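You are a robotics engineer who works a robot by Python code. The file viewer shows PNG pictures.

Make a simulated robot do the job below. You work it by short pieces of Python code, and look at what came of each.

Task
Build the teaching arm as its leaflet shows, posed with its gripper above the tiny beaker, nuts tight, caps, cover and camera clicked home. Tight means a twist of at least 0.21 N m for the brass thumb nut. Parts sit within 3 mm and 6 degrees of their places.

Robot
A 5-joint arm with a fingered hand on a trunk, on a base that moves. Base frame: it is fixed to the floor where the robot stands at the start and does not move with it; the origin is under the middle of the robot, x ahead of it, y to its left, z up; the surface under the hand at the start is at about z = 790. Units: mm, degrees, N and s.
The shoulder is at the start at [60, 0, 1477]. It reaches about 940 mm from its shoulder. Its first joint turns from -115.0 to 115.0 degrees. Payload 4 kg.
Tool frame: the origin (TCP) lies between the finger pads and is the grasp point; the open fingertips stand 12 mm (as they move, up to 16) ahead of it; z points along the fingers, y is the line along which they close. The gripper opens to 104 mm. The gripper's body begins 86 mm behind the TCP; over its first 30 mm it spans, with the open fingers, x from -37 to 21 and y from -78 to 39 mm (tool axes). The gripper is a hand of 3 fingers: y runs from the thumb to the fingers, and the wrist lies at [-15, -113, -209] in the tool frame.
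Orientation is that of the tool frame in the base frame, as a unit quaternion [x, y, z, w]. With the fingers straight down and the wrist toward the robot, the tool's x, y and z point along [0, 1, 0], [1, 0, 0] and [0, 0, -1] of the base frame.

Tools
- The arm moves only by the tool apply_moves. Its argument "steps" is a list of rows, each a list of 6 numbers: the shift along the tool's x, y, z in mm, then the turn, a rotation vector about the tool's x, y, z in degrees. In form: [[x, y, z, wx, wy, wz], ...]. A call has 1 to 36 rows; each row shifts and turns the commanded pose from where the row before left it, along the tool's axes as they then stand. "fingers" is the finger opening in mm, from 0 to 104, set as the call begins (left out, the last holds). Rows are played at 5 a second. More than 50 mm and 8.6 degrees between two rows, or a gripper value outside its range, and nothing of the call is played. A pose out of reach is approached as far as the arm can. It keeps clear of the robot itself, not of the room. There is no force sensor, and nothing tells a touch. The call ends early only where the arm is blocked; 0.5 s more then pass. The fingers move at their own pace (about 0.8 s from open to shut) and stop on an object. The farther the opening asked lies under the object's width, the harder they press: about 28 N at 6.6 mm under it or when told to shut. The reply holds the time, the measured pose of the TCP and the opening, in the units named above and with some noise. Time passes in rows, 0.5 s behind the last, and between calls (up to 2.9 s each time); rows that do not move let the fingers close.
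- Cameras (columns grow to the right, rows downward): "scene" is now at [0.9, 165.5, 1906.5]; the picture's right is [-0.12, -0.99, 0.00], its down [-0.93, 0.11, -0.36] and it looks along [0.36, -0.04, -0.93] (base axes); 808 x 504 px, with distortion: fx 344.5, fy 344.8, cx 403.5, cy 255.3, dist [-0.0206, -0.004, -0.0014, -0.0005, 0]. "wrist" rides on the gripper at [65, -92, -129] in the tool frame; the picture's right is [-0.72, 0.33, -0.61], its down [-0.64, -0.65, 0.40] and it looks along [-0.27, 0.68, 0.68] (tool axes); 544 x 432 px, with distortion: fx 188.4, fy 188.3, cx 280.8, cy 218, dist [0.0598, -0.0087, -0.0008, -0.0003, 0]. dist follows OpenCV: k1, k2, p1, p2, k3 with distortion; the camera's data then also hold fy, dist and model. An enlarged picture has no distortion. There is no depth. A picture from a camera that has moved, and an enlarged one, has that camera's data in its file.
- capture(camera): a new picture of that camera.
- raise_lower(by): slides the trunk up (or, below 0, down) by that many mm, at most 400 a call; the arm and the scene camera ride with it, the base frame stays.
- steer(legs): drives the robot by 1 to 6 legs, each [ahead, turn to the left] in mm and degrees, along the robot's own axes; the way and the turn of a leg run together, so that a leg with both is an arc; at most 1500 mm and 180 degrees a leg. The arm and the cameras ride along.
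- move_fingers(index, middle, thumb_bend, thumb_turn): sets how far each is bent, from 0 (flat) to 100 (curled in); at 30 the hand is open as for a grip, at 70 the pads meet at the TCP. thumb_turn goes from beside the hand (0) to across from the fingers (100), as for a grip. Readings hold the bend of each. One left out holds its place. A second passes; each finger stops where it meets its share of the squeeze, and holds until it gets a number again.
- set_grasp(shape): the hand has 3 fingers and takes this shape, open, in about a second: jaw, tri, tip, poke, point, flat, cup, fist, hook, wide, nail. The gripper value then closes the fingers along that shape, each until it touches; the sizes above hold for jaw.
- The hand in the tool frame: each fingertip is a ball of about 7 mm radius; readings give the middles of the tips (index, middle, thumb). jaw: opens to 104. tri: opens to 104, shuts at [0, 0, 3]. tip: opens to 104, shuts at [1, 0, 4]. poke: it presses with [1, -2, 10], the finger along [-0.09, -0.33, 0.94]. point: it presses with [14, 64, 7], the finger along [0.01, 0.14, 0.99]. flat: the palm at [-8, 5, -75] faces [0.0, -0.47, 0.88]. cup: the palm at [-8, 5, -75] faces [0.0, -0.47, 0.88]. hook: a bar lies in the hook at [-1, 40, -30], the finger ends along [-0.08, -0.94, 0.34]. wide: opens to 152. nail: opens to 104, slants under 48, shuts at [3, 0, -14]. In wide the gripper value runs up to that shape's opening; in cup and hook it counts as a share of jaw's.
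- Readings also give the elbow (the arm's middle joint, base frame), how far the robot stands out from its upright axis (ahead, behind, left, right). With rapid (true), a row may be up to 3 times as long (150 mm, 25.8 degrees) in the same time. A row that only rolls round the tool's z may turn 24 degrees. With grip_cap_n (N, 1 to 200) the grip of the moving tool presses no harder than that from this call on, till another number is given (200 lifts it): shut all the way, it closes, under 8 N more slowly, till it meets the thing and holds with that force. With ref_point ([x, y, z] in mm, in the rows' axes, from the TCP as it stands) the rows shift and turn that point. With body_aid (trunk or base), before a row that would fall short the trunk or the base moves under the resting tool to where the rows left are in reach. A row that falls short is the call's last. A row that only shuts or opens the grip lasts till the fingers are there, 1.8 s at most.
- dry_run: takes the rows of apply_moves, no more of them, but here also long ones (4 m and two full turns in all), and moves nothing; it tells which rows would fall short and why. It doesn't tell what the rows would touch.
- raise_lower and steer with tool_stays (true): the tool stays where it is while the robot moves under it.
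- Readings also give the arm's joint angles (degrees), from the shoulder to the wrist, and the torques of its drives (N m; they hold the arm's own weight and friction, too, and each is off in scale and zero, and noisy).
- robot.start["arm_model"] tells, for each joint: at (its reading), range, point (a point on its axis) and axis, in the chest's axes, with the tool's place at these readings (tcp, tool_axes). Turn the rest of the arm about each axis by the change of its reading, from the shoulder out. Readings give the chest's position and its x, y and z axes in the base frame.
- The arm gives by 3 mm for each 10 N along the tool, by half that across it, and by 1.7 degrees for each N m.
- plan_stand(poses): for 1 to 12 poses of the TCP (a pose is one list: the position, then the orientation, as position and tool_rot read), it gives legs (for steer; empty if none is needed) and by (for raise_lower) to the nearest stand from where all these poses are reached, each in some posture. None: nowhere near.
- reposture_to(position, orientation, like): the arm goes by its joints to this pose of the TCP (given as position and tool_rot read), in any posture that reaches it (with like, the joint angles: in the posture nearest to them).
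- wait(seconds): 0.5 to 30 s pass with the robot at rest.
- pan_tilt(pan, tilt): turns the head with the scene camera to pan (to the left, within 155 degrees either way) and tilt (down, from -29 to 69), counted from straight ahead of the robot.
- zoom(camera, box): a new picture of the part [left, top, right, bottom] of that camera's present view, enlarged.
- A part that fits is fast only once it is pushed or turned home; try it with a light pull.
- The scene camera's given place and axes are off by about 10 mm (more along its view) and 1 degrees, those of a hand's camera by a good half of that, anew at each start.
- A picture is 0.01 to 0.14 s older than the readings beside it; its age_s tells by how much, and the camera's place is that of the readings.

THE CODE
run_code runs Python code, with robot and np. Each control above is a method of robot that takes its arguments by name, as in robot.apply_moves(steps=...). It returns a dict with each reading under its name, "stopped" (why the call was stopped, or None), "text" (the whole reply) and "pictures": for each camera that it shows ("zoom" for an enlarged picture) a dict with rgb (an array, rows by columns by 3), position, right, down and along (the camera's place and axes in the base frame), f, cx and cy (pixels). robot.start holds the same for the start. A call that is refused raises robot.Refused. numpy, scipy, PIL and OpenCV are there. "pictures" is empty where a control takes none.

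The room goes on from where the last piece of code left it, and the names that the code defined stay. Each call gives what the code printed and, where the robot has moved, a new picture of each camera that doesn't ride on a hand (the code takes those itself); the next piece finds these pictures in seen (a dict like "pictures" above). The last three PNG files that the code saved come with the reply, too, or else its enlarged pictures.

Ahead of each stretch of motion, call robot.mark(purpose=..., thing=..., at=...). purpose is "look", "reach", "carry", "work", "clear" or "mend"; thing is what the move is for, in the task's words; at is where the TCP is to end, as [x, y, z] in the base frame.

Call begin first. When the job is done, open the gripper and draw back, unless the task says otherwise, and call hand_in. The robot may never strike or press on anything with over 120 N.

Request:
begin()

```text
The code runs in /workdir/runs/start0.
clock: 0.0
position: [118.3, 285.5, 1027.8]
tool_rot: [0.872, -0.1, 0.038, -0.478]
finger_gap: 103.4
shape: jaw
bend: [30.0, 30.0, 30.0, 97.0]
fingertips: [[5.5, 58.0, 3.3], [-10.9, 58.6, 3.8], [0.0, -58.7, 1.8]]
joint angles: [97.9, 142.7, 0.0, 141.8, 0.0, -84.2, 4.6]
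joint torques: [-0.23, -0.96, -0.09, 7.65, -0.11, 0.36, -0.02]
elbow: [34.3, -173.7, 1182.1]
trunk travel left (down, up): [-990.0, 0.0]
robot x, y, heading: [0.5, -1.0, -0.1]
stands out: [286.0, 286.0, 328.0, 326.0]
chest position: [0.0, -0.5, 1476.3]
chest axes: [[1.0, 0.0, 0.0], [0.0, 1.0, -0.0001], [0.0, 0.0001, 1.0]]
head pan, tilt: [-7.1, 68.8]
at 0 s; pictures: scene
```

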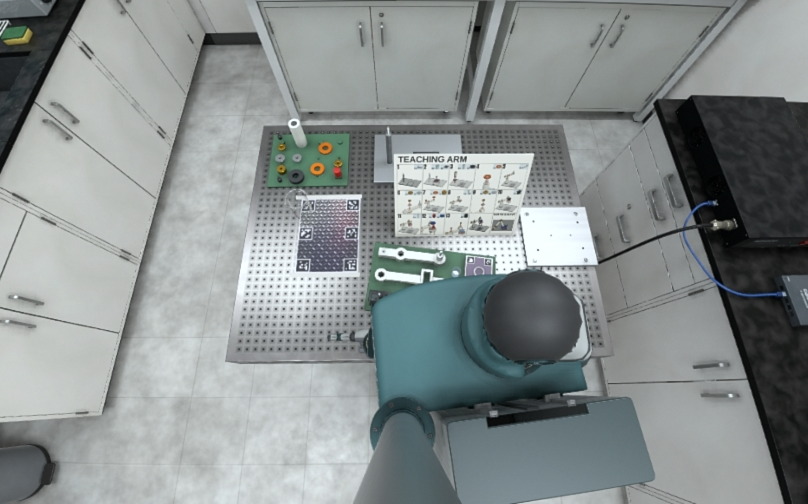

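```python
import json
print({k:(v if k not in('pictures',) else None) for k,v in robot.start.items()})
from PIL import Image
def save(p,name,s=1):
    im=Image.fromarray(p['rgb'] if isinstance(p,dict) else p)
    if s!=1: im=im.resize((int(im.width*s),int(im.height*s)),Image.LANCZOS)
    im.save(name)
def zm(box,name,cam='scene'):
    r=robot.zoom(camera=cam,box=box); p=r['pictures']['zoom']; save(p,name); return p
z1=zm([388,145,540,245],'a.png')
print({k:v for k,v in z1.items() if k!='rgb'}, z1['rgb'].shape)
z2=zm([258,110,378,210],'b.png')
z3=zm([360,230,510,320],'c.png')
```

```text
{'stopped': None, 'text': 'clock: 0.0\nposition: [118.3, 285.5, 1027.8]\ntool_rot: [0.872, -0.1, 0.038, -0.478]\nfinger_gap: 103.4\nshape: jaw\nbend: [30.0, 30.0, 30.0, 97.0]\nfingertips: [[5.5, 58.0, 3.3], [-10.9, 58.6, 3.8], [0.0, -58.7, 1.8]]\njoint angles: [97.9, 142.7, 0.0, 141.8, 0.0, -84.2, 4.6]\njoint torques: [-0.23, -0.96, -0.09, 7.65, -0.11, 0.36, -0.02]\nelbow: [34.3, -173.7, 1182.1]\ntrunk travel left (down, up): [-990.0, 0.0]\nrobot x, y, heading: [0.5, -1.0, -0.1]\nstands out: [286.0, 286.0, 328.0, 326.0]\nchest position: [0.0, -0.5, 1476.3]\nchest axes: [[1.0, 0.0, 0.0], [0.0, 1.0, -0.0001], [0.0, 0.0001, 1.0]]\nhead pan, tilt: [-7.1, 68.8]', 'clock': 0.0, 'position': [118.3, 285.5, 1027.8], 'tool_rot': [0.872, -0.1, 0.038, -0.478], 'finger_gap': 103.4, 'shape': 'jaw', 'bend': [30.0, 30.0, 30.0, 97.0], 'fingertips': [[5.5, 58.0, 3.3], [-10.9, 58.6, 3.8], [0.0, -58.7, 1.8]], 'joint angles': [97.9, 142.7, 0.0, 141.8, 0.0, -84.2, 4.6], 'joint torques': [-0.23, -0.96, -0.09, 7.65, -0.11, 0.36, -0.02], 'elbow': [34.3, -173.7, 1182.1], 'trunk travel left (down, up)': [-990.0, 0.0], 'robot x, y, heading': [0.5, -1.0, -0.1], 'stands out': [286.0, 286.0, 328.0, 326.0], 'chest position':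 [0.0, -0.5, 1476.3], 'chest axes': [[1.0, 0.0, 0.0], [0.0, 1.0, -0.0001], [0.0, 0.0001, 1.0]], 'head pan, tilt': [-7.1, 68.8], 'pictures': None, 'arm_model': {'at': [97.94, 142.73, 0.0, 141.8, 0.0, -84.19, 4.62], 'range': [[-112.0, 112.0], [-18.0, 155.0], [0.0, 0.0], [2.0, 147.0], [0.0, 0.0], [-115.0, 115.0], [-172.0, 172.0]], 'point': [[60.0, -0.1, -99.9], [60.0, -0.1, 0.1], [51.5, -61.1, -81.0], [35.7, -174.2, -292.7], [52.2, -56.1, -300.4], [84.5, 175.1, -239.8], [87.8, 199.2, -305.5]], 'axis': [[0.0, 0.0001, -1.0], [0.9904, -0.1381, 0.0], [0.0, 0.0, 0.0], [0.9904, -0.1381, 0.0], [0.0, 0.0, 0.0], [0.9904, -0.1381, 0.0], [0.048, 0.3442, -0.9377]], 'slides': [False, False, False, False, False, False, False], 'tcp': [117.9, 285.2, -448.8], 'tool_axes': [[0.9768, -0.2125, -0.028], [-0.138, -0.5232, -0.841], [0.1641, 0.8253, -0.5404]]}}
{'position': array([9.0000e-01, 1.6550e+02, 1.9065e+03]), 'right': array([-1.228e-01, -9.924e-01,  1.000e-04]), 'down': array([-0.925 ,  0.1144, -0.3624]), 'along': array([ 0.3596, -0.0445, -0.932 ]), 'f': 1738.1, 'cx': 96.7, 'cy': 558.3, 'age_s': 0.036} (507, 808, 3)
at 0 s; pictures: a.png, b.png, c.png
```

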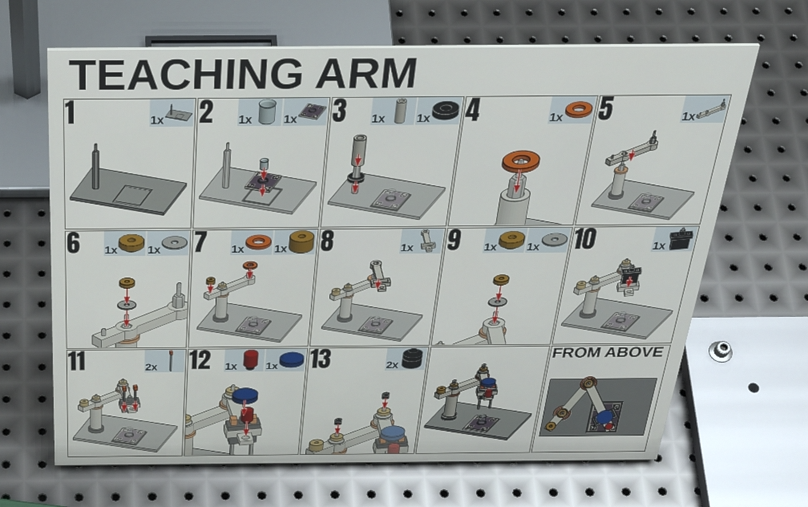

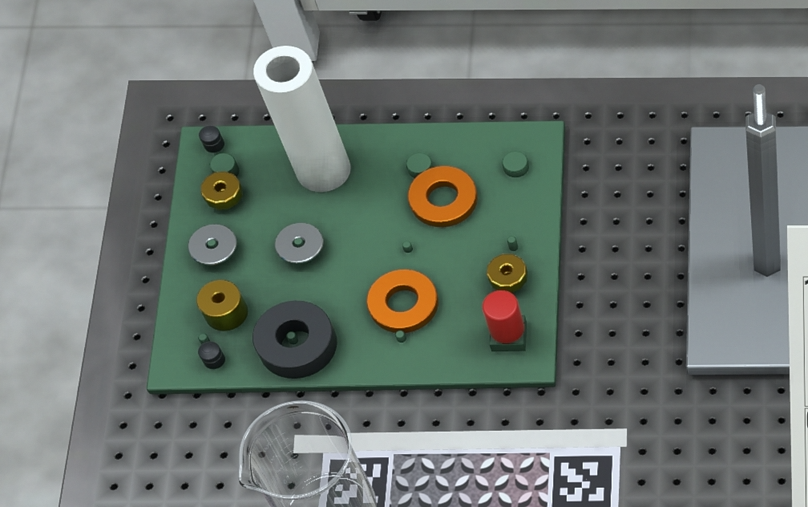

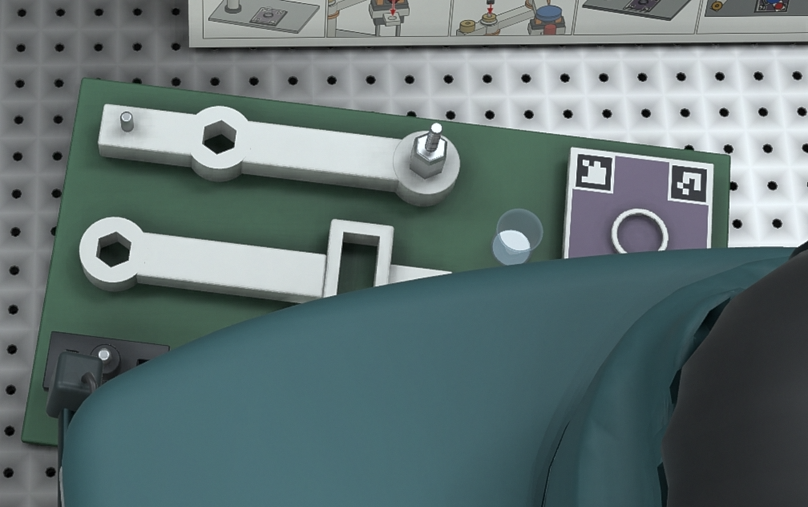

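```python
z=zm([394,160,464,204],'a.png')
z=zm([460,160,535,204],'b.png')
z=zm([394,192,464,238],'c.png')
```

```text
at 0 s; pictures: a.png, b.png, c.png
```

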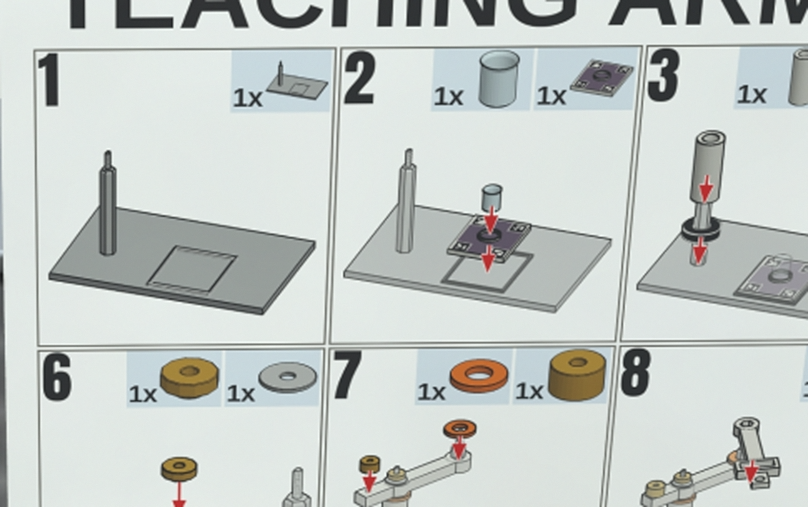

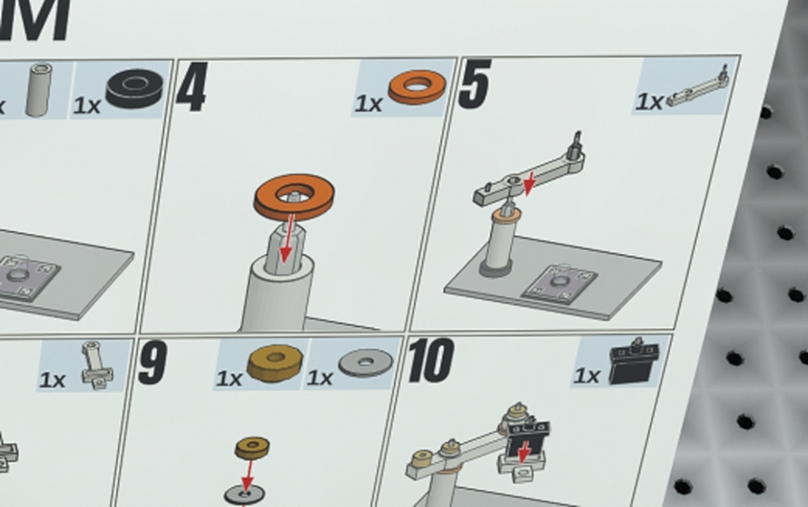

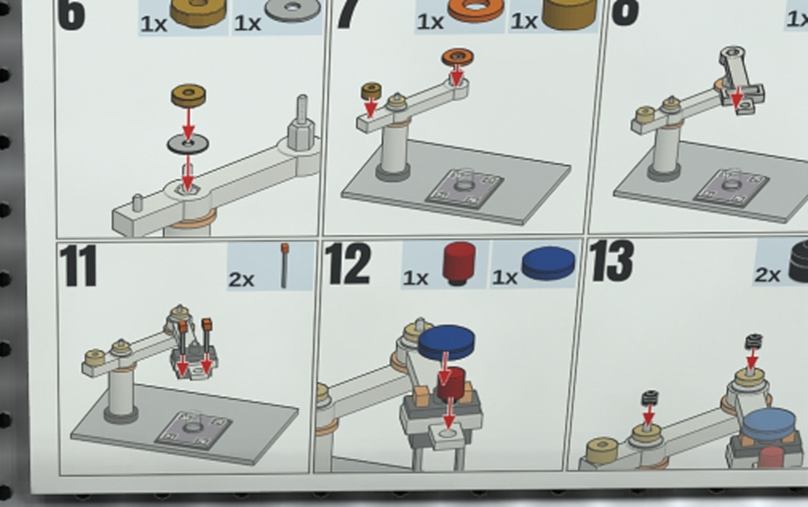

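```python
z=zm([455,192,530,238],'a.png')
z=zm([365,115,475,190],'b.png')
z=zm([300,270,420,370],'c.png')
```

```text
at 0 s; pictures: a.png, b.png, c.png
```

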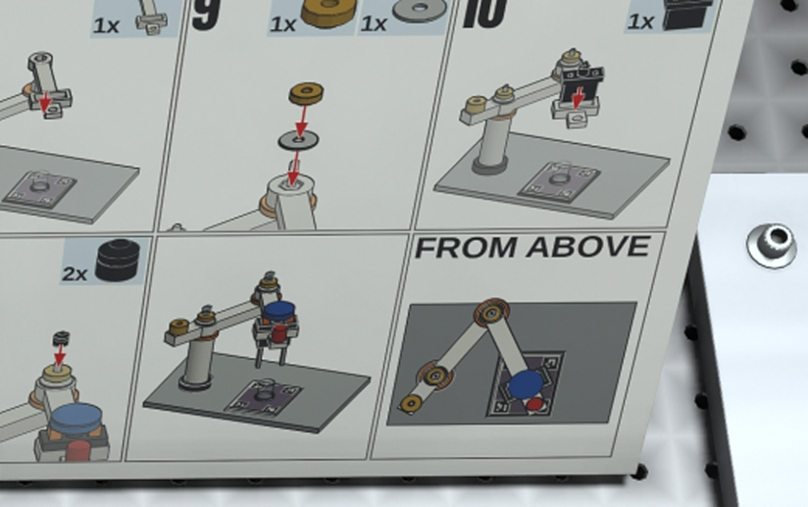

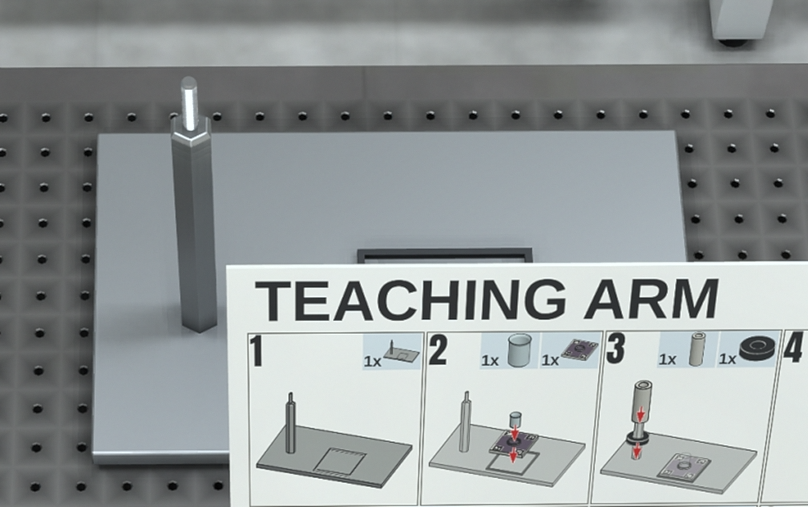

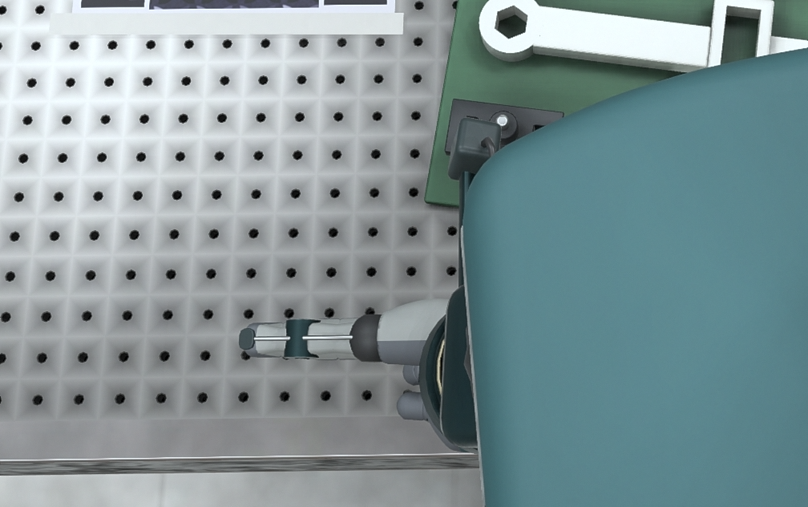

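```python
r=robot.capture(camera='wrist'); p=r['pictures']['wrist']; print({k:v for k,v in p.items() if k!='rgb'}); save(p,'a.png',2)
print(r['text'])
r=robot.capture(camera='scene'); p=r['pictures']['scene']; print({k:v for k,v in p.items() if k!='rgb'}); save(p,'b.png',2)
import os; print(os.getcwd(), os.listdir('.'))
```

```text
{'position': array([ 172.1,  213.9, 1173.6]), 'right': array([-0.8486, -0.5233,  0.0781]), 'down': array([-0.4686,  0.8118,  0.3485]), 'along': array([-0.2457,  0.259 , -0.9341]), 'f': 188.4, 'cx': 280.8, 'cy': 218.0, 'fy': 188.3, 'dist': array([ 0.0598, -0.0087, -0.0008, -0.0003,  0.    ]), 'model': 'radial', 'age_s': 0.023}
taken
{'position': array([9.0000e-01, 1.6550e+02, 1.9065e+03]), 'right': array([-1.228e-01, -9.924e-01,  1.000e-04]), 'down': array([-0.925 ,  0.1144, -0.3624]), 'along': array([ 0.3596, -0.0445, -0.932 ]), 'f': 344.5, 'cx': 403.5, 'cy': 255.3, 'fy': 344.8, 'dist': array([-0.0206, -0.004 , -0.0014, -0.0005,  0.    ]), 'model': 'radial', 'age_s': 0.036}
/workdir/runs/start0 ['now.json', '.link', '.new', 'a.png', '.mark', 'c.png', '.shown', 'printed.txt', 'pics', 'b.png']
at 0 s; pictures: a.png, b.png
```

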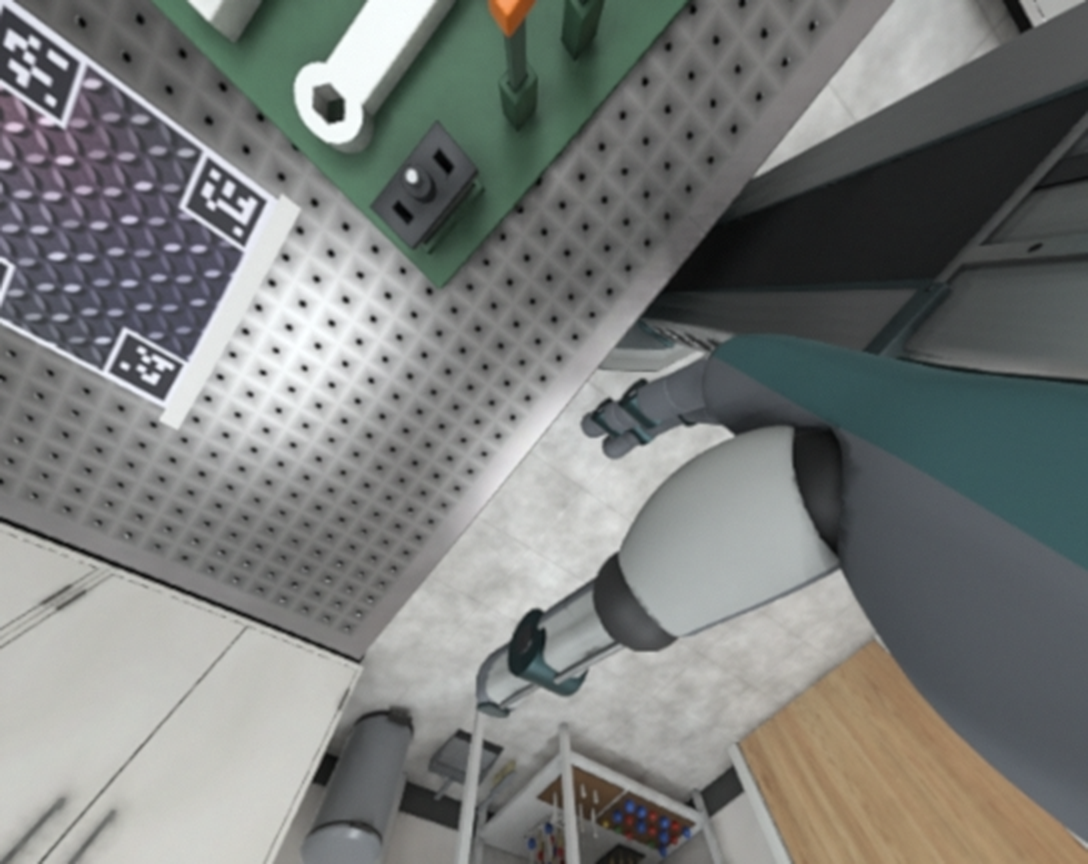

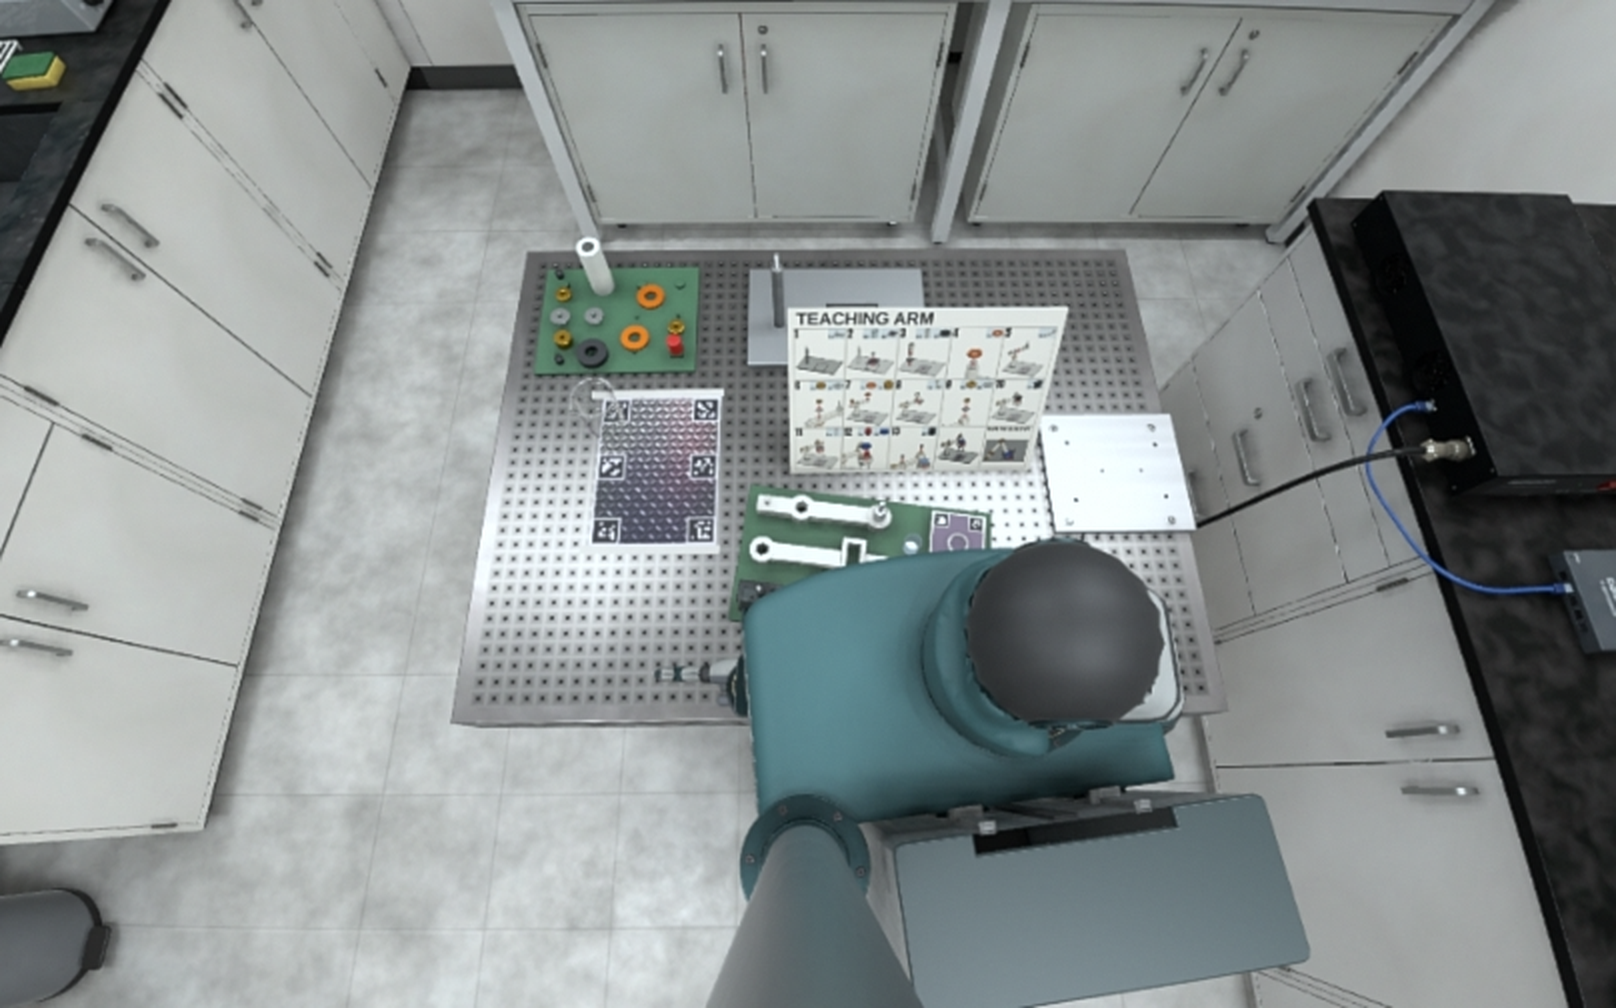

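```python
import cv2
from scipy.spatial.transform import Rotation as Rot
from scipy.optimize import least_squares
np.set_printoptions(precision=2,suppress=True,linewidth=160)
def camR(p):
    M=np.array([p['right'],p['down'],p['along']],float).T
    U,S,Vt=np.linalg.svd(M); return U@Vt
def Kof(p):
    return np.array([[p['f'],0,p['cx']],[0,p.get('fy',p['f']),p['cy']],[0,0,1.]]), np.array(p.get('dist',np.zeros(5)),float)
def rayc(p,uv):
    K,d=Kof(p); uv=np.array(uv,float).reshape(-1,1,2)
    n=cv2.undistortPoints(uv,K,d).reshape(-1,2)
    return np.c_[n,np.ones(len(n))]
def onz(p,uv,z):
    d=rayc(p,uv)@camR(p).T; c=np.array(p['position'],float)
    t=(z-c[2])/d[:,2]; P=c+d*t[:,None]
    return P[0] if np.ndim(uv)==1 else P
def proj(p,P):
    P1=np.array(P,float).reshape(-1,3); X=(P1-np.array(p['position']))@camR(p)
    K,d=Kof(p); uv=cv2.projectPoints(X.reshape(-1,1,3),np.zeros(3),np.zeros(3),K,d)[0].reshape(-1,2)
    return uv[0] if np.ndim(P)==1 else uv
S0=robot.capture(camera='scene')['pictures']['scene']
for n,uv,z in [('tbl NL',(452,722),790),('tbl FL',(528,252),790),('tbl FR',(1125,249),790),('tbl NR',(1226,711),790),
 ('base FL',(749,269),800),('base FR',(921,268),800),('base NL',(749,362),800),('post foot',(779,326),800),
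 ('leaf BL',(790,474),790),('leaf BR',(1032,471),790),('tray2 NL',(535,374),795),('tray2 FR',(698,268),795),
 ('far cab L',(598,240),0),('far cab M',(940,242),0),('far cab R',(1275,242),0),('left cab near',(203,828),100),('left cab far',(410,68),100),('bin',(110,945),300),('right cab',(1310,200),900),('right cab2',(1590,1000),900),('plate',(1043,416),800),('plate',(1195,530),800)]:
    print(n,onz(S0,np.array(uv)/2-0.25,z))
```

```text
tbl NL [148.18 707.72 790.  ]
tbl FL [1065.9   610.31  790.  ]
tbl FR [ 924.44 -607.32  790.  ]
tbl NR [  13.98 -502.32  790.  ]
base FL [956.84 164.92 800.  ]
base FR [ 917.44 -177.04  800.  ]
base NL [739.79 184.92 800.  ]
post foot [813.58 120.13 800.  ]
leaf BL [505.59 134.3  790.  ]
leaf BR [ 458.43 -294.65  790.  ]
tray2 NL [766.88 587.36 795.  ]
tray2 FR [976.39 266.45 795.  ]
far cab L [1841.44  680.5     0.  ]
far cab M [1684.29 -512.07    0.  ]
far cab R [ 1548.55 -1702.88     0.  ]
left cab near [  53.87 1643.72  100.  ]
left cab far [2686.15 1365.42  100.  ]
bin [-164.44 1646.02  300.  ]
right cab [ 910.36 -930.36  900.  ]
right cab2 [-408.78 -802.34  900.  ]
plate [ 559.54 -337.09  800.  ]
plate [ 311.01 -543.83  800.  ]
at 0 s; pictures: none, as the robot has not moved
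```

```python
from scipy import ndimage as ndi
def Z(box,cam='scene'):
    return robot.zoom(camera=cam,box=[float(b) for b in box])['pictures']['zoom']
def holes(p,pxmm):
    # dark round blobs about 6 mm across
    g=cv2.cvtColor(p['rgb'],cv2.COLOR_RGB2GRAY).astype(np.float32)
    g=np.log(g+8)
    s=2.0*pxmm
    L=cv2.GaussianBlur(g,(0,0),s*1.8)-cv2.GaussianBlur(g,(0,0),s*0.8)
    mx=ndi.maximum_filter(L,int(10*pxmm)|1)
    ys,xs=np.where((L==mx)&(L>0.15))
    out=[]
    for x,y in zip(xs,ys):
        m=int(6*pxmm)
        if x<m or y<m or x>=g.shape[1]-m or y>=g.shape[0]-m: continue
        dx=(L[y,x+1]-L[y,x-1])/2/(2*L[y,x]-L[y,x+1]-L[y,x-1]+1e-9); dy=(L[y+1,x]-L[y-1,x])/2/(2*L[y,x]-L[y+1,x]-L[y-1,x]+1e-9)
        out.append((x+dx,y+dy))
    return np.array(out).reshape(-1,2)
tiles=[]
for x in (225,350,475):
    for y in (118,200,282):
        tiles.append(Z([x,y,x+140,y+87]))
allr=[]
for t in tiles:
    h=holes(t,t['f']/1200)
    if len(h): allr.append(rayc(t,h))
allr=np.vstack(allr); print(len(allr))
R0=camR(S0); c0=np.array(S0['position'])
d=allr@R0.T; P=c0+d*((790-c0[2])/d[:,2])[:,None]
img=np.full((1200,1400,3),255,np.uint8)
for q in P:
    cv2.circle(img,(int(750-q[1]),int(1150-q[0])),3,(0,0,0),-1)
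save(img,'a.png')
```

```text
1651
at 0 s; pictures: a.png
```

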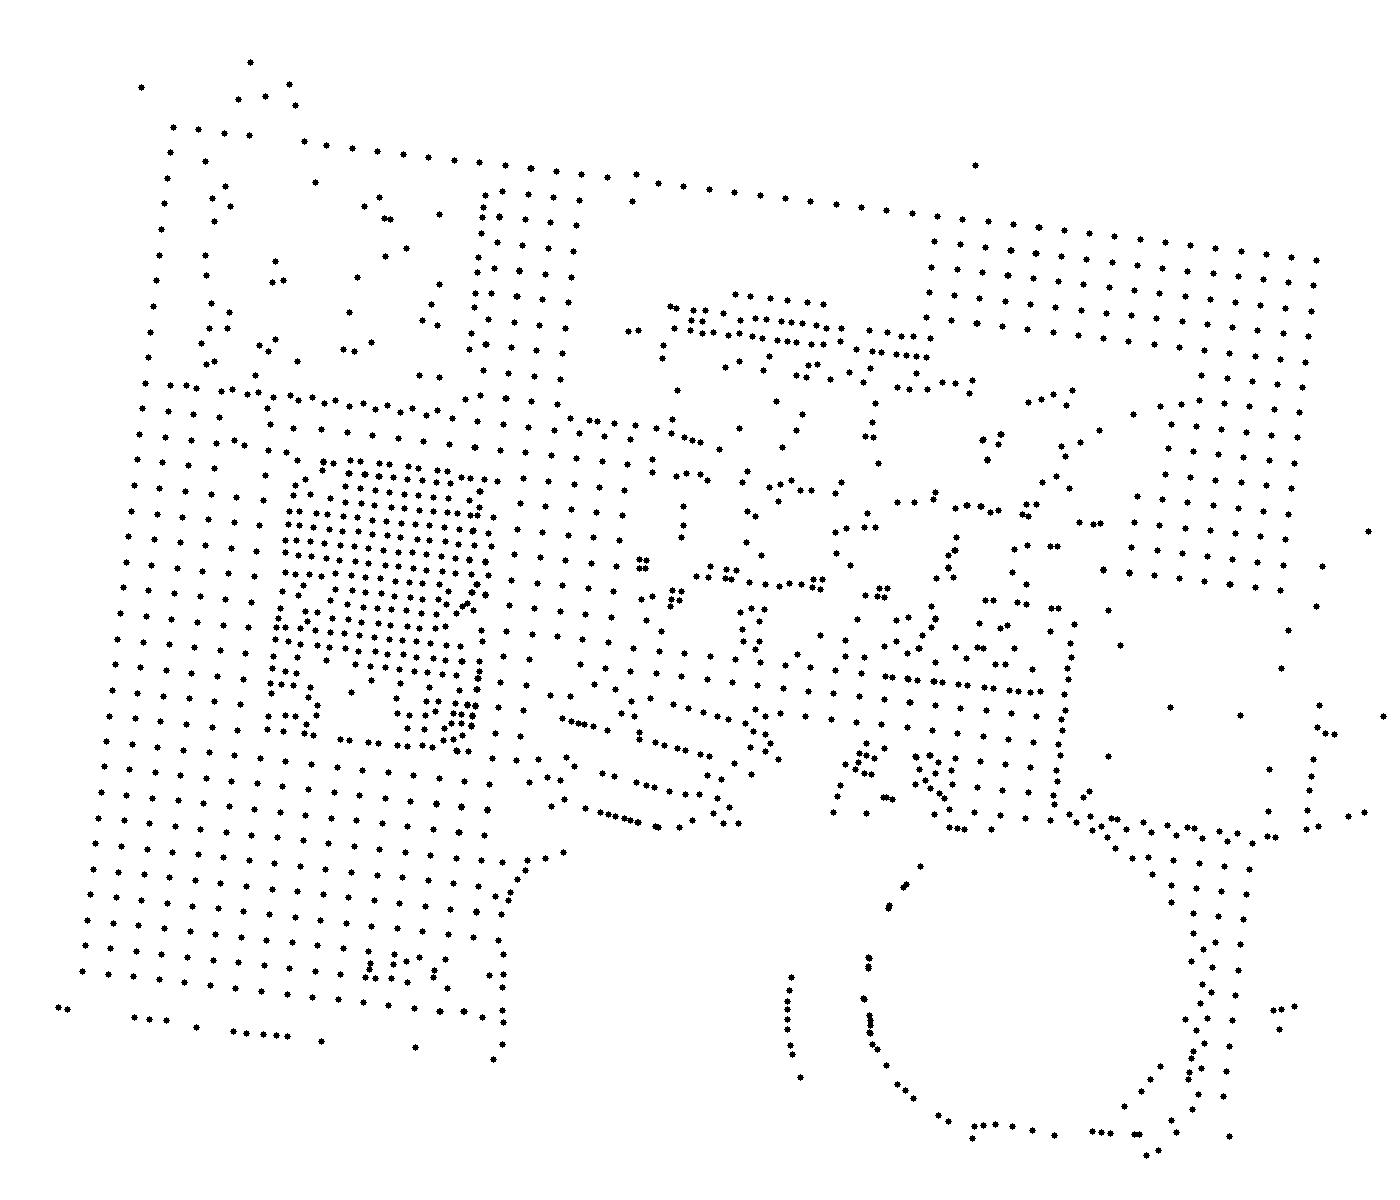

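```python
PITCH=25.0
def T4(R,t):
    M=np.eye(4); M[:3,:3]=R; M[:3,3]=t; return M
def inv(M): return np.linalg.inv(M)
def v2T(v): return T4(Rot.from_rotvec(v[:3]).as_matrix(),v[3:6])
def T2v(M): return np.r_[Rot.from_matrix(M[:3,:3]).as_rotvec(),M[:3,3]]
def ap(M,P): return np.array(P,float)@M[:3,:3].T+M[:3,3]
def gridfit(rays,C,tols=(8,5,3,2,1.5,1.2),verbose=True):
    # C: camera pose in the table frame (first guess)
    for tol in tols:
        d=rays@C[:3,:3].T; ok=d[:,2]<-0.2
        P=C[:3,3]+d*((0-C[2,3])/d[:,2])[:,None]
        ij=np.round(P[:,:2]/PITCH); e=np.linalg.norm(P[:,:2]-ij*PITCH,axis=1)
        ok&=(e<tol)&(ij[:,0]>=0)&(ij[:,0]<=33)&(ij[:,1]>=0)&(ij[:,1]<=45)
        G=np.c_[ij[ok]*PITCH,np.zeros(ok.sum())]; rr=rays[ok]/np.linalg.norm(rays[ok],axis=1)[:,None]
        def f(v):
            X=ap(inv(C@v2T(v)),G); n=np.linalg.norm(X,axis=1)[:,None]
            return ((X/n-rr)*n).ravel()
        s=least_squares(f,np.zeros(6),loss='soft_l1',f_scale=0.3,x_scale=[1e-3]*3+[1]*3); C=C@v2T(s.x)
    rms=np.sqrt((f(np.zeros(6))**2).mean()*3)
    if verbose: print('grid',ok.sum(),'of',len(rays),'rms mm %.2f'%rms)
    return C,G,rr
# first guess from three corner holes
def ray_of(Pb): v=R0.T@(np.array(Pb)-c0); return v/v[2]
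cor=np.array([ray_of([179,668,790]),ray_of([1023,577,790]),ray_of([890,-566,790]),ray_of([1150-1096,750-1223,790])])
obj=np.array([[0,45,0],[33,45,0],[33,0,0],[0,0,0]],float)*PITCH
ok_,rv,tv=cv2.solvePnP(obj,cor[:,:2].copy(),np.eye(3),None)
C=inv(T4(cv2.Rodrigues(rv)[0],tv.ravel()))
CS0,G,rr=gridfit(allr,C); print(CS0)
B_T=T4(R0,c0)@inv(CS0); print('table in base',B_T[:3,3],Rot.from_matrix(B_T[:3,:3]).as_euler('xyz',degrees=True))
W0=robot.capture(camera='wrist')['pictures']['wrist']
wt=[Z(b,'wrist') for b in ([0,140,180,283],[100,110,280,253],[220,0,400,143],[60,200,240,343])]
wr=np.vstack([rayc(t,holes(t,t['f']/430)) for t in wt])
BT0=T4(Rot.from_euler('z',Rot.from_matrix(B_T[:3,:3]).as_euler('xyz')[2]).as_matrix(),[B_T[0,3],B_T[1,3],800])
d=wr@camR(W0).T; c=np.array(W0['position']); P=c+d*((800-c[2])/d[:,2])[:,None]; P=ap(inv(BT0),P)
img=np.full((800,900,3),255,np.uint8)
for i in range(34):
    for j in range(46): cv2.circle(img,(int(1200-j*PITCH),int(700-i*PITCH)),3,(255,0,0),-1)
for q in P: cv2.circle(img,(int(1200-q[1]),int(700-q[0])),3,(0,0,0),-1)
save(img,'a.png'); save(wt[1],'b.png')
```

```text
grid 681 of 1651 rms mm 0.23
[[  -0.01   -0.93    0.36 -115.69]
 [  -1.      0.01   -0.01  629.31]
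 [   0.01   -0.36   -0.93 1092.61]
 [   0.      0.      0.      1.  ]]
table in base [  52.47 -463.46  808.79] [ 0.5  -0.19 -6.21]
at 0 s; pictures: a.png, b.png
```

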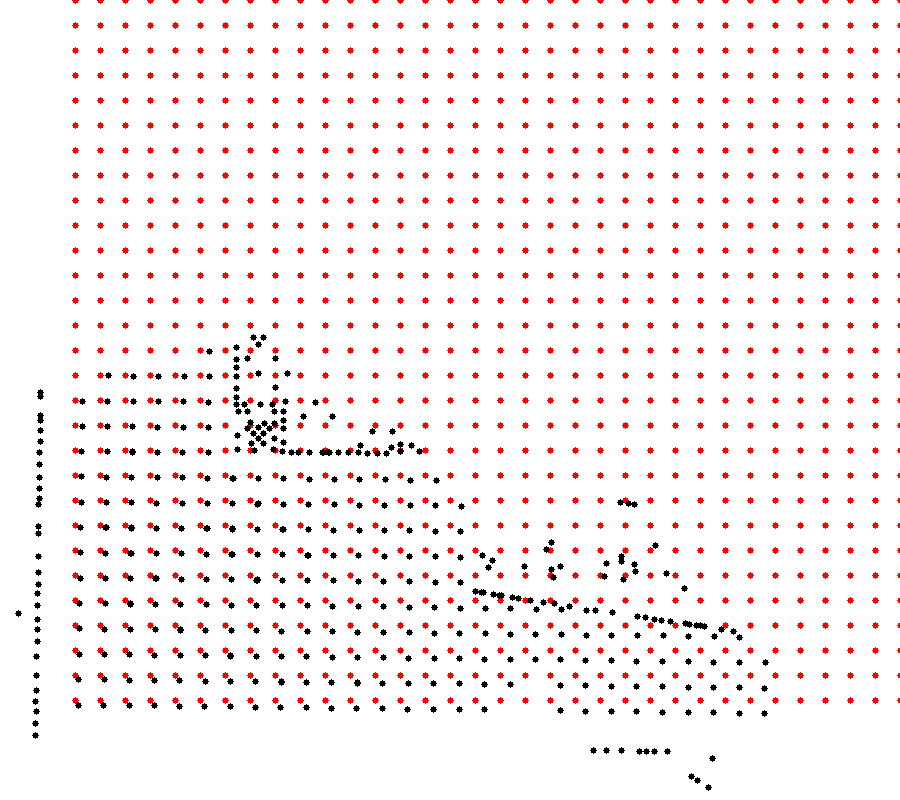

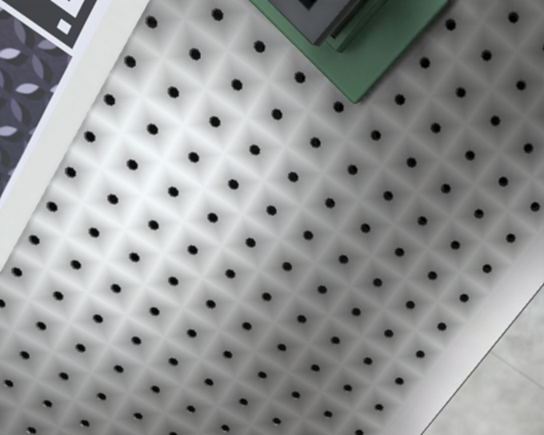

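```python
Cw=inv(BT0)@T4(camR(W0),W0['position']); Cw[:3,3]+=[6,7,-3]
CW0,G,rr=gridfit(wr,Cw,tols=(9,8,6,4,3,2,1.5,1.2)); print(CW0)
BT1=T4(camR(W0),W0['position'])@inv(CW0); print('table in base',BT1[:3,3],Rot.from_matrix(BT1[:3,:3]).as_euler('xyz',degrees=True))
print('heights',CS0[2,3],CW0[2,3], 'z table', 1906.5-CS0[2,3],1173.6-CW0[2,3], (1906.5-1173.6)/(CS0[2,3]-CW0[2,3])*25)
print(np.linalg.norm(CS0[:3,3]-CW0[:3,3]),np.linalg.norm(c0-W0['position']))
AM=robot.start['arm_model']
q0=np.array(AM['at']); AX=np.array(AM['axis']); PT=np.array(AM['point']); RG=np.array(AM['range'])
U,S_,Vt=np.linalg.svd(np.array(AM['tool_axes']).T); TC0=T4(U@Vt,AM['tcp'])
JI=[0,1,3,5,6]
def fk(q,full=False):
    M=np.eye(4); pts=[]
    for k,i in enumerate(JI):
        pts.append(ap(M,PT[i]))
        R=Rot.from_rotvec(AX[i]/np.linalg.norm(AX[i])*np.radians(q[k]-q0[i])).as_matrix()
        M=M@T4(R,PT[i]-R@PT[i])
    return (M@TC0,pts) if full else M@TC0
for q in ([0,0,0,0,0],[0,90,0,0,0],[0,90,90,0,0],[30,90,90,30,0],[0,0,0,0,90]):
    M,pts=fk(q,True); print(q,'\n',M[:3],'\n',np.array(pts).tolist())
print('roll axis in tool',TC0[:3,:3].T@AX[6], ap(inv(TC0),PT[6]),ap(inv(TC0),PT[5]))
```

```text
grid 371 of 536 rms mm 0.22
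[[ -0.78  -0.56  -0.27  54.67]
 [ -0.62   0.75   0.23 695.41]
 [  0.08   0.35  -0.93 367.03]
 [  0.     0.     0.     1.  ]]
table in base [  33.66 -470.95  808.76] [-0.18  0.06 -6.91]
heights 1092.6141804996482 367.033388106197 z table 813.8858195003518 806.5666118938029 25.25218444600791
748.2385170025902 754.1845994184714
[0, 0, 0, 0, 0] 
 [[ -0.    -0.8    0.6   95.3 ]
 [  1.    -0.    -0.    14.93]
 [  0.     0.6    0.8  929.72]] 
 [[60.0, -0.1, -99.9], [59.99009586737482, -0.11138136007161847, 0.09999886186398509], [97.37772670718456, -0.1722609184842696, 339.56325365369787], [60.064766581832316, -0.12069821640250211, 694.2435045106799], [60.02921833869868, -0.18856387265041263, 764.3019381969614]]
[0, 90, 0, 0, 0] 
 [[ -0.     0.6    0.8  989.61]
 [  1.    -0.     0.    15.07]
 [  0.     0.8   -0.6  -35.21]] 
 [[60.0, -0.1, -99.9], [59.99009586737482, -0.11138136007161847, 0.09999886186398509], [399.45335599067835, -0.11914863445944945, -37.287632329851604], [754.1335953253711, -0.018200517581469455, 0.02533639367430851], [824.19203826844, -0.0757247426627572, 0.060880117035623016]]
[0, 90, 90, 0, 0] 
 [[   0.      0.8    -0.6   401.53]
 [   1.      0.      0.     15.12]
 [   0.     -0.6    -0.8  -627.44]] 
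 [[60.0, -0.1, -99.9], [59.99009586737482, -0.11138136007161847, 0.09999886186398509], [399.45335599067835, -0.11914863445944945, -37.287632329851604], [436.7663098084772, 0.015672038510409436, -391.9678619744949], [436.80186210525807, -0.03624447427097266, -462.02630929321504]]
[30, 90, 90, 30, 0] 
 [[   0.5     0.34   -0.8   265.48]
 [   0.87   -0.2     0.46 -101.18]
 [   0.     -0.92   -0.39 -578.29]] 
 [[60.0, -0.1, -99.9], [59.99073208945488, -0.10624422661256006, 0.09999937557734315], [353.96878598899616, -169.8440991972804, -37.30460482490787], [386.33242821019985, -188.37906607096187, -391.98670144830595], [355.99277920177053, -170.92594871926485, -452.67512203043356]]
[0, 0, 0, 0, 90] 
 [[ -1.    -0.    -0.    44.86]
 [ -0.    -0.8    0.6   35.09]
 [ -0.     0.6    0.8  929.72]] 
 [[60.0, -0.1, -99.9], [59.99009586737482, -0.11138136007161847, 0.09999886186398509], [97.37772670718456, -0.1722609184842696, 339.56325365369787], [60.064766581832316, -0.12069821640250211, 694.2435045106799], [60.02921833869868, -0.18856387265041263, 764.3019381969614]]
roll axis in tool [0.  0.6 0.8] [ -15.14  -71.36 -153.35] [ -15.08 -113.55 -209.28]
at 0 s; pictures: none, as the robot has not moved
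```

```python
def setT(p,C):
    q=dict(p); q['position']=C[:3,3].copy(); q['right'],q['down'],q['along']=C[:3,0].copy(),C[:3,1].copy(),C[:3,2].copy(); return q
def big(p,name,s=2,grid=100):
    im=Image.fromarray(p['rgb']); im=im.resize((int(im.width*s),int(im.height*s)),Image.BICUBIC); im.save(name)
w_a=setT(Z([130,0,330,158],'wrist'),CW0); save(w_a,'a.png',2)
w_b=setT(Z([290,0,544,202],'wrist'),CW0); save(w_b,'b.png',2)
lf=Z([485,210,525,236]); save(lf,'c.png',1.5)
```

```text
at 0 s; pictures: a.png, b.png, c.png
```

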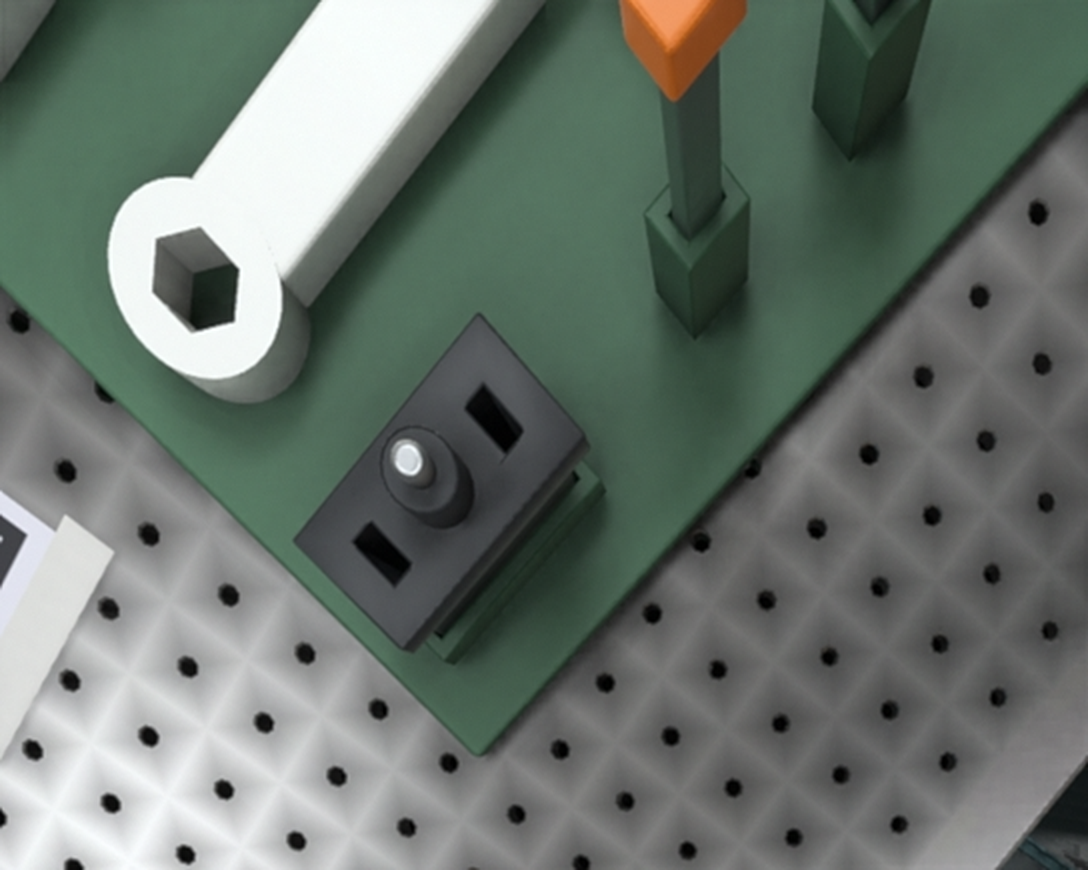

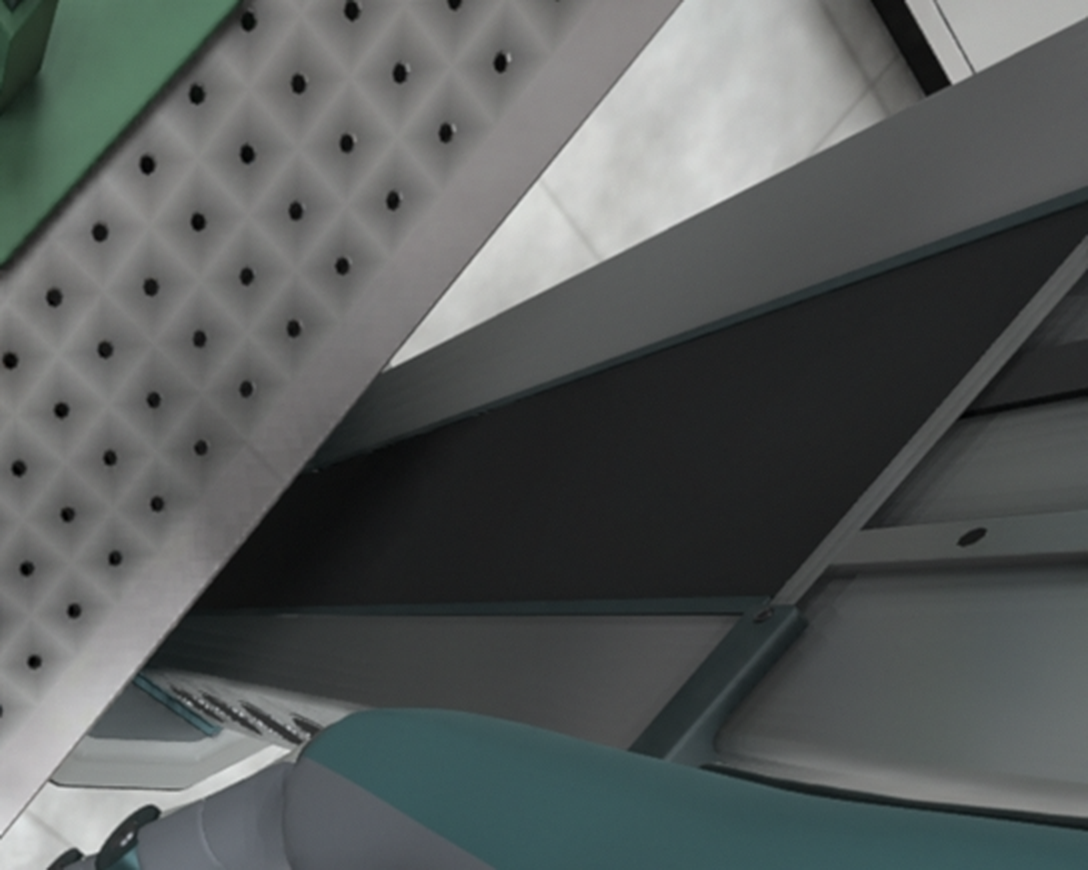

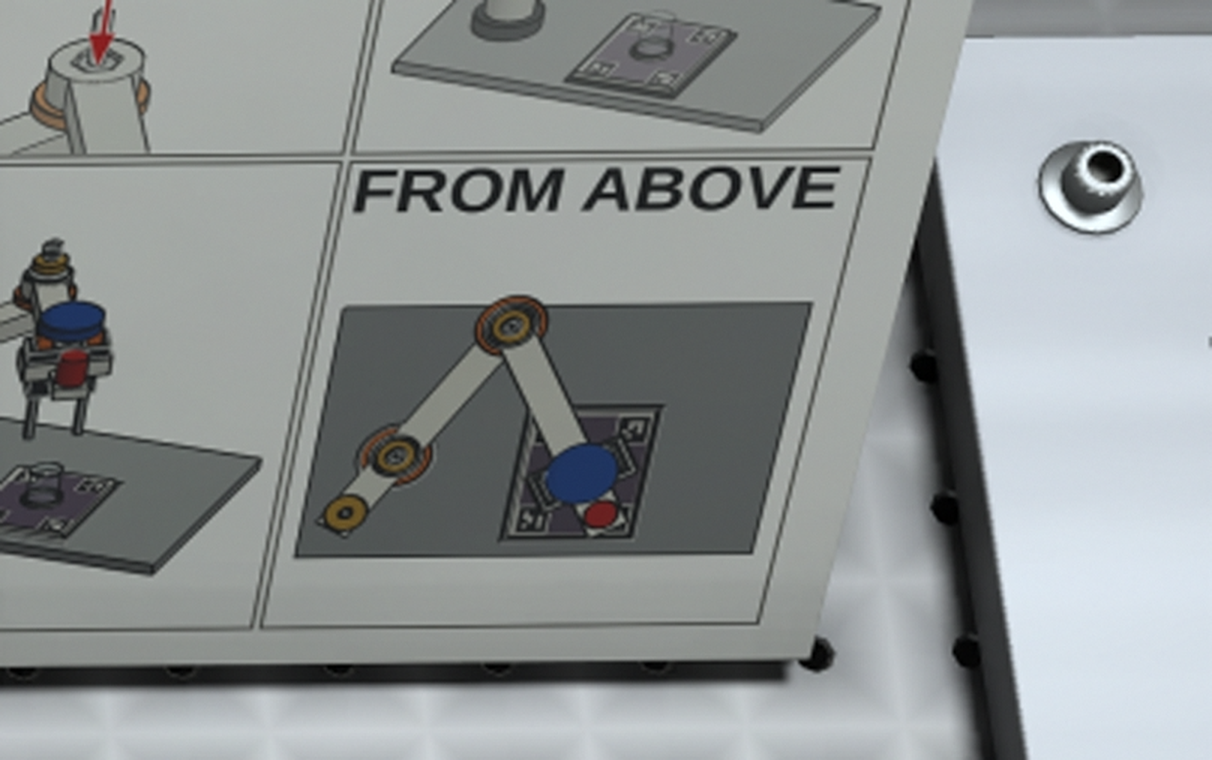

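```python
z1,z2,z3=[setT(z,CS0) for z in (z1,z2,z3)]
zb=setT(Z([365,115,475,190]),CS0); S0T=setT(S0,CS0); W0T=setT(W0,CW0)
def tri(obs):
    A=np.zeros((3,3));b=np.zeros(3);L=[]
    for p,uv in obs:
        d=camR(p)@rayc(p,uv)[0]; d/=np.linalg.norm(d); c=np.array(p['position']); M=np.eye(3)-np.outer(d,d); A+=M;b+=M@c;L.append((M,c))
    P=np.linalg.solve(A,b); return P,np.array([np.linalg.norm(M@(P-c)) for M,c in L])
def vert(p,uv,xy):
    d=camR(p)@rayc(p,uv)[0]; c=np.array(p['position']); t=np.dot(np.array(xy[:2])-c[:2],d[:2])/np.dot(d[:2],d[:2]); return c+t*d
print('base corners',onz(zb,[(98,134),(676,130),(92,452)],10), onz(zb,(92,464),0))
pf=onz(zb,(199,322),10); print('post foot',pf,'hex top',vert(zb,(191,129),pf),'stud top',vert(zb,(189,81),pf))
print('frame far',onz(zb,[(358,249),(532,248)],14))
print('link2 hex',tri([(z3,(114,250)),(w_a,(195/2,280/2))]))
print('servo shaft',tri([(z3,(104,354)),(w_a,(407/2,458/2))]))
print('link1 pin, hex, post', onz(z3,(126,128),21),onz(z3,(219,137),23),onz(z3,(428,162),23))
print('link2 slot',onz(z3,[(332,220),(393,225),(324,296)],23))
print('tray1',onz(z3,[(82,77),(731,155),(23,441)],4),onz(w_a,(481/2,755/2),4))
print('marker',onz(z3,[(570,148),(715,164),(640,235)],12),'beaker',onz(z3,(511,247),5))
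print('pins',onz(w_a,[(695/2,338/2),(851/2,160/2)],4))
# leaflet
cs=np.array([(54,463),(657,458),(759,43),(48,48)],float); rr_=rayc(z1,cs)@camR(z1).T
def fl(v):
    x,y,z,yaw,tilt,w,h=v; e1=np.array([np.sin(yaw),-np.cos(yaw),0]); n=np.array([np.cos(yaw),np.sin(yaw),0]); e2=n*np.sin(tilt)+np.array([0,0,1])*np.cos(tilt)
    o=np.array([x,y,8.]); return np.array([o,o+w*e1,o+w*e1+h*e2,o+h*e2])
s=least_squares(lambda v:(proj(z1,fl(v))-cs).ravel(),[400,640,0,0,.5,420,297]); print('leaflet',s.x,np.degrees(s.x[3:5]),fl(s.x),s.fun); LF=fl(s.x)
def onleaf(p,uv):
    d=camR(p)@rayc(p,uv)[0]; c=p['position']; e1=LF[1]-LF[0]; e2=LF[3]-LF[0]; e1/=np.linalg.norm(e1); e2/=np.linalg.norm(e2); n=np.cross(e1,e2)
    P=c+d*np.dot(LF[0]-c,n)/np.dot(d,n); return np.array([np.dot(P-LF[0],e1),np.dot(P-LF[0],e2)])
lf=setT(lf,CS0)
Q={k:onleaf(lf,np.array(v)/1.5) for k,v in dict(TL=(344,309),TR=(812,302),BL=(296,556),BR=(752,552),post=(396,455),elbow=(512,325),wt=(345,513),cover=(582,473),cam=(601,515),fTL=(528,406),fTR=(664,405),fBL=(499,541),fBR=(636,540)).items()}
sc=336/np.linalg.norm(Q['TR']-Q['TL'])
for k in Q: print(k,(Q[k]-Q['TL'])*sc)
for a,b in (('post','elbow'),('wt','elbow'),('elbow','cover'),('elbow','cam'),('TL','TR'),('BL','TL')): d=Q[b]-Q[a]; print(a,b,np.degrees(np.arctan2(d[1],d[0])),np.linalg.norm(d)*sc)
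```

```text
base corners [[805.26 718.37  10.  ]
 [805.72 383.46  10.  ]
 [590.68 718.35  10.  ]] [589.52 719.04   0.  ]
post foot [674.86 660.06  10.  ] hex top [674.88 659.54 166.48] stud top [674.89 659.43 200.06]
frame far [[720.43 570.27  14.  ]
 [720.35 471.97  14.  ]]
link2 hex (array([227.61, 687.14,  30.54]), array([0.27, 0.27]))
servo shaft (array([147.38, 688.69,  91.1 ]), array([0.06, 0.06]))
link1 pin, hex, post [310.23 680.61  21.  ] [302.78 622.77  23.  ] [284.72 493.74  23.  ]
link2 slot [[247.57 554.41  23.  ]
 [243.92 517.27  23.  ]
 [199.41 560.86  23.  ]]
tray1 [[352.4  709.76   4.  ]
 [294.37 299.62   4.  ]
 [117.73 741.31   4.  ]] [117.58 741.2    4.  ]
marker [[297.2  402.73  12.  ]
 [285.46 312.75  12.  ]
 [239.33 364.14  12.  ]] beaker [234.78 443.05   5.  ]
pins [[130.44 610.77   4.  ]
 [121.77 551.39   4.  ]]
leaflet [  371.86   641.17 13699.79    -0.       0.53   413.19   294.02] [-0.06 30.43] [[371.86 641.17   8.  ]
 [371.46 227.98   8.  ]
 [520.36 227.84 261.53]
 [520.76 641.02 261.53]] [ 0.71  0.19  0.02 -0.19 -0.02  0.45 -0.6  -0.44]
TL [0. 0.]
TR [335.99   2.63]
BL [  -0.28 -213.95]
BR [ 335.58 -213.94]
post [  58.51 -125.81]
elbow [123.36 -14.76]
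wt [  29.61 -176.27]
cover [ 197.28 -142.93]
cam [ 218.02 -179.99]
fTL [147.32 -84.28]
fTR [246.09 -84.42]
fBL [ 147.09 -202.21]
fBR [ 247.92 -202.38]
post elbow 59.716037952996295 128.59949445714753
wt elbow 59.86357806478795 186.74305959136538
elbow cover -60.02667241801464 147.9563000738686
elbow cam -60.19144474521768 190.420835304655
TL TR 0.4484577762562322 336.0
BL TL 89.92411441310274 213.94907325516235
at 0 s; pictures: 031_zoom.png
```

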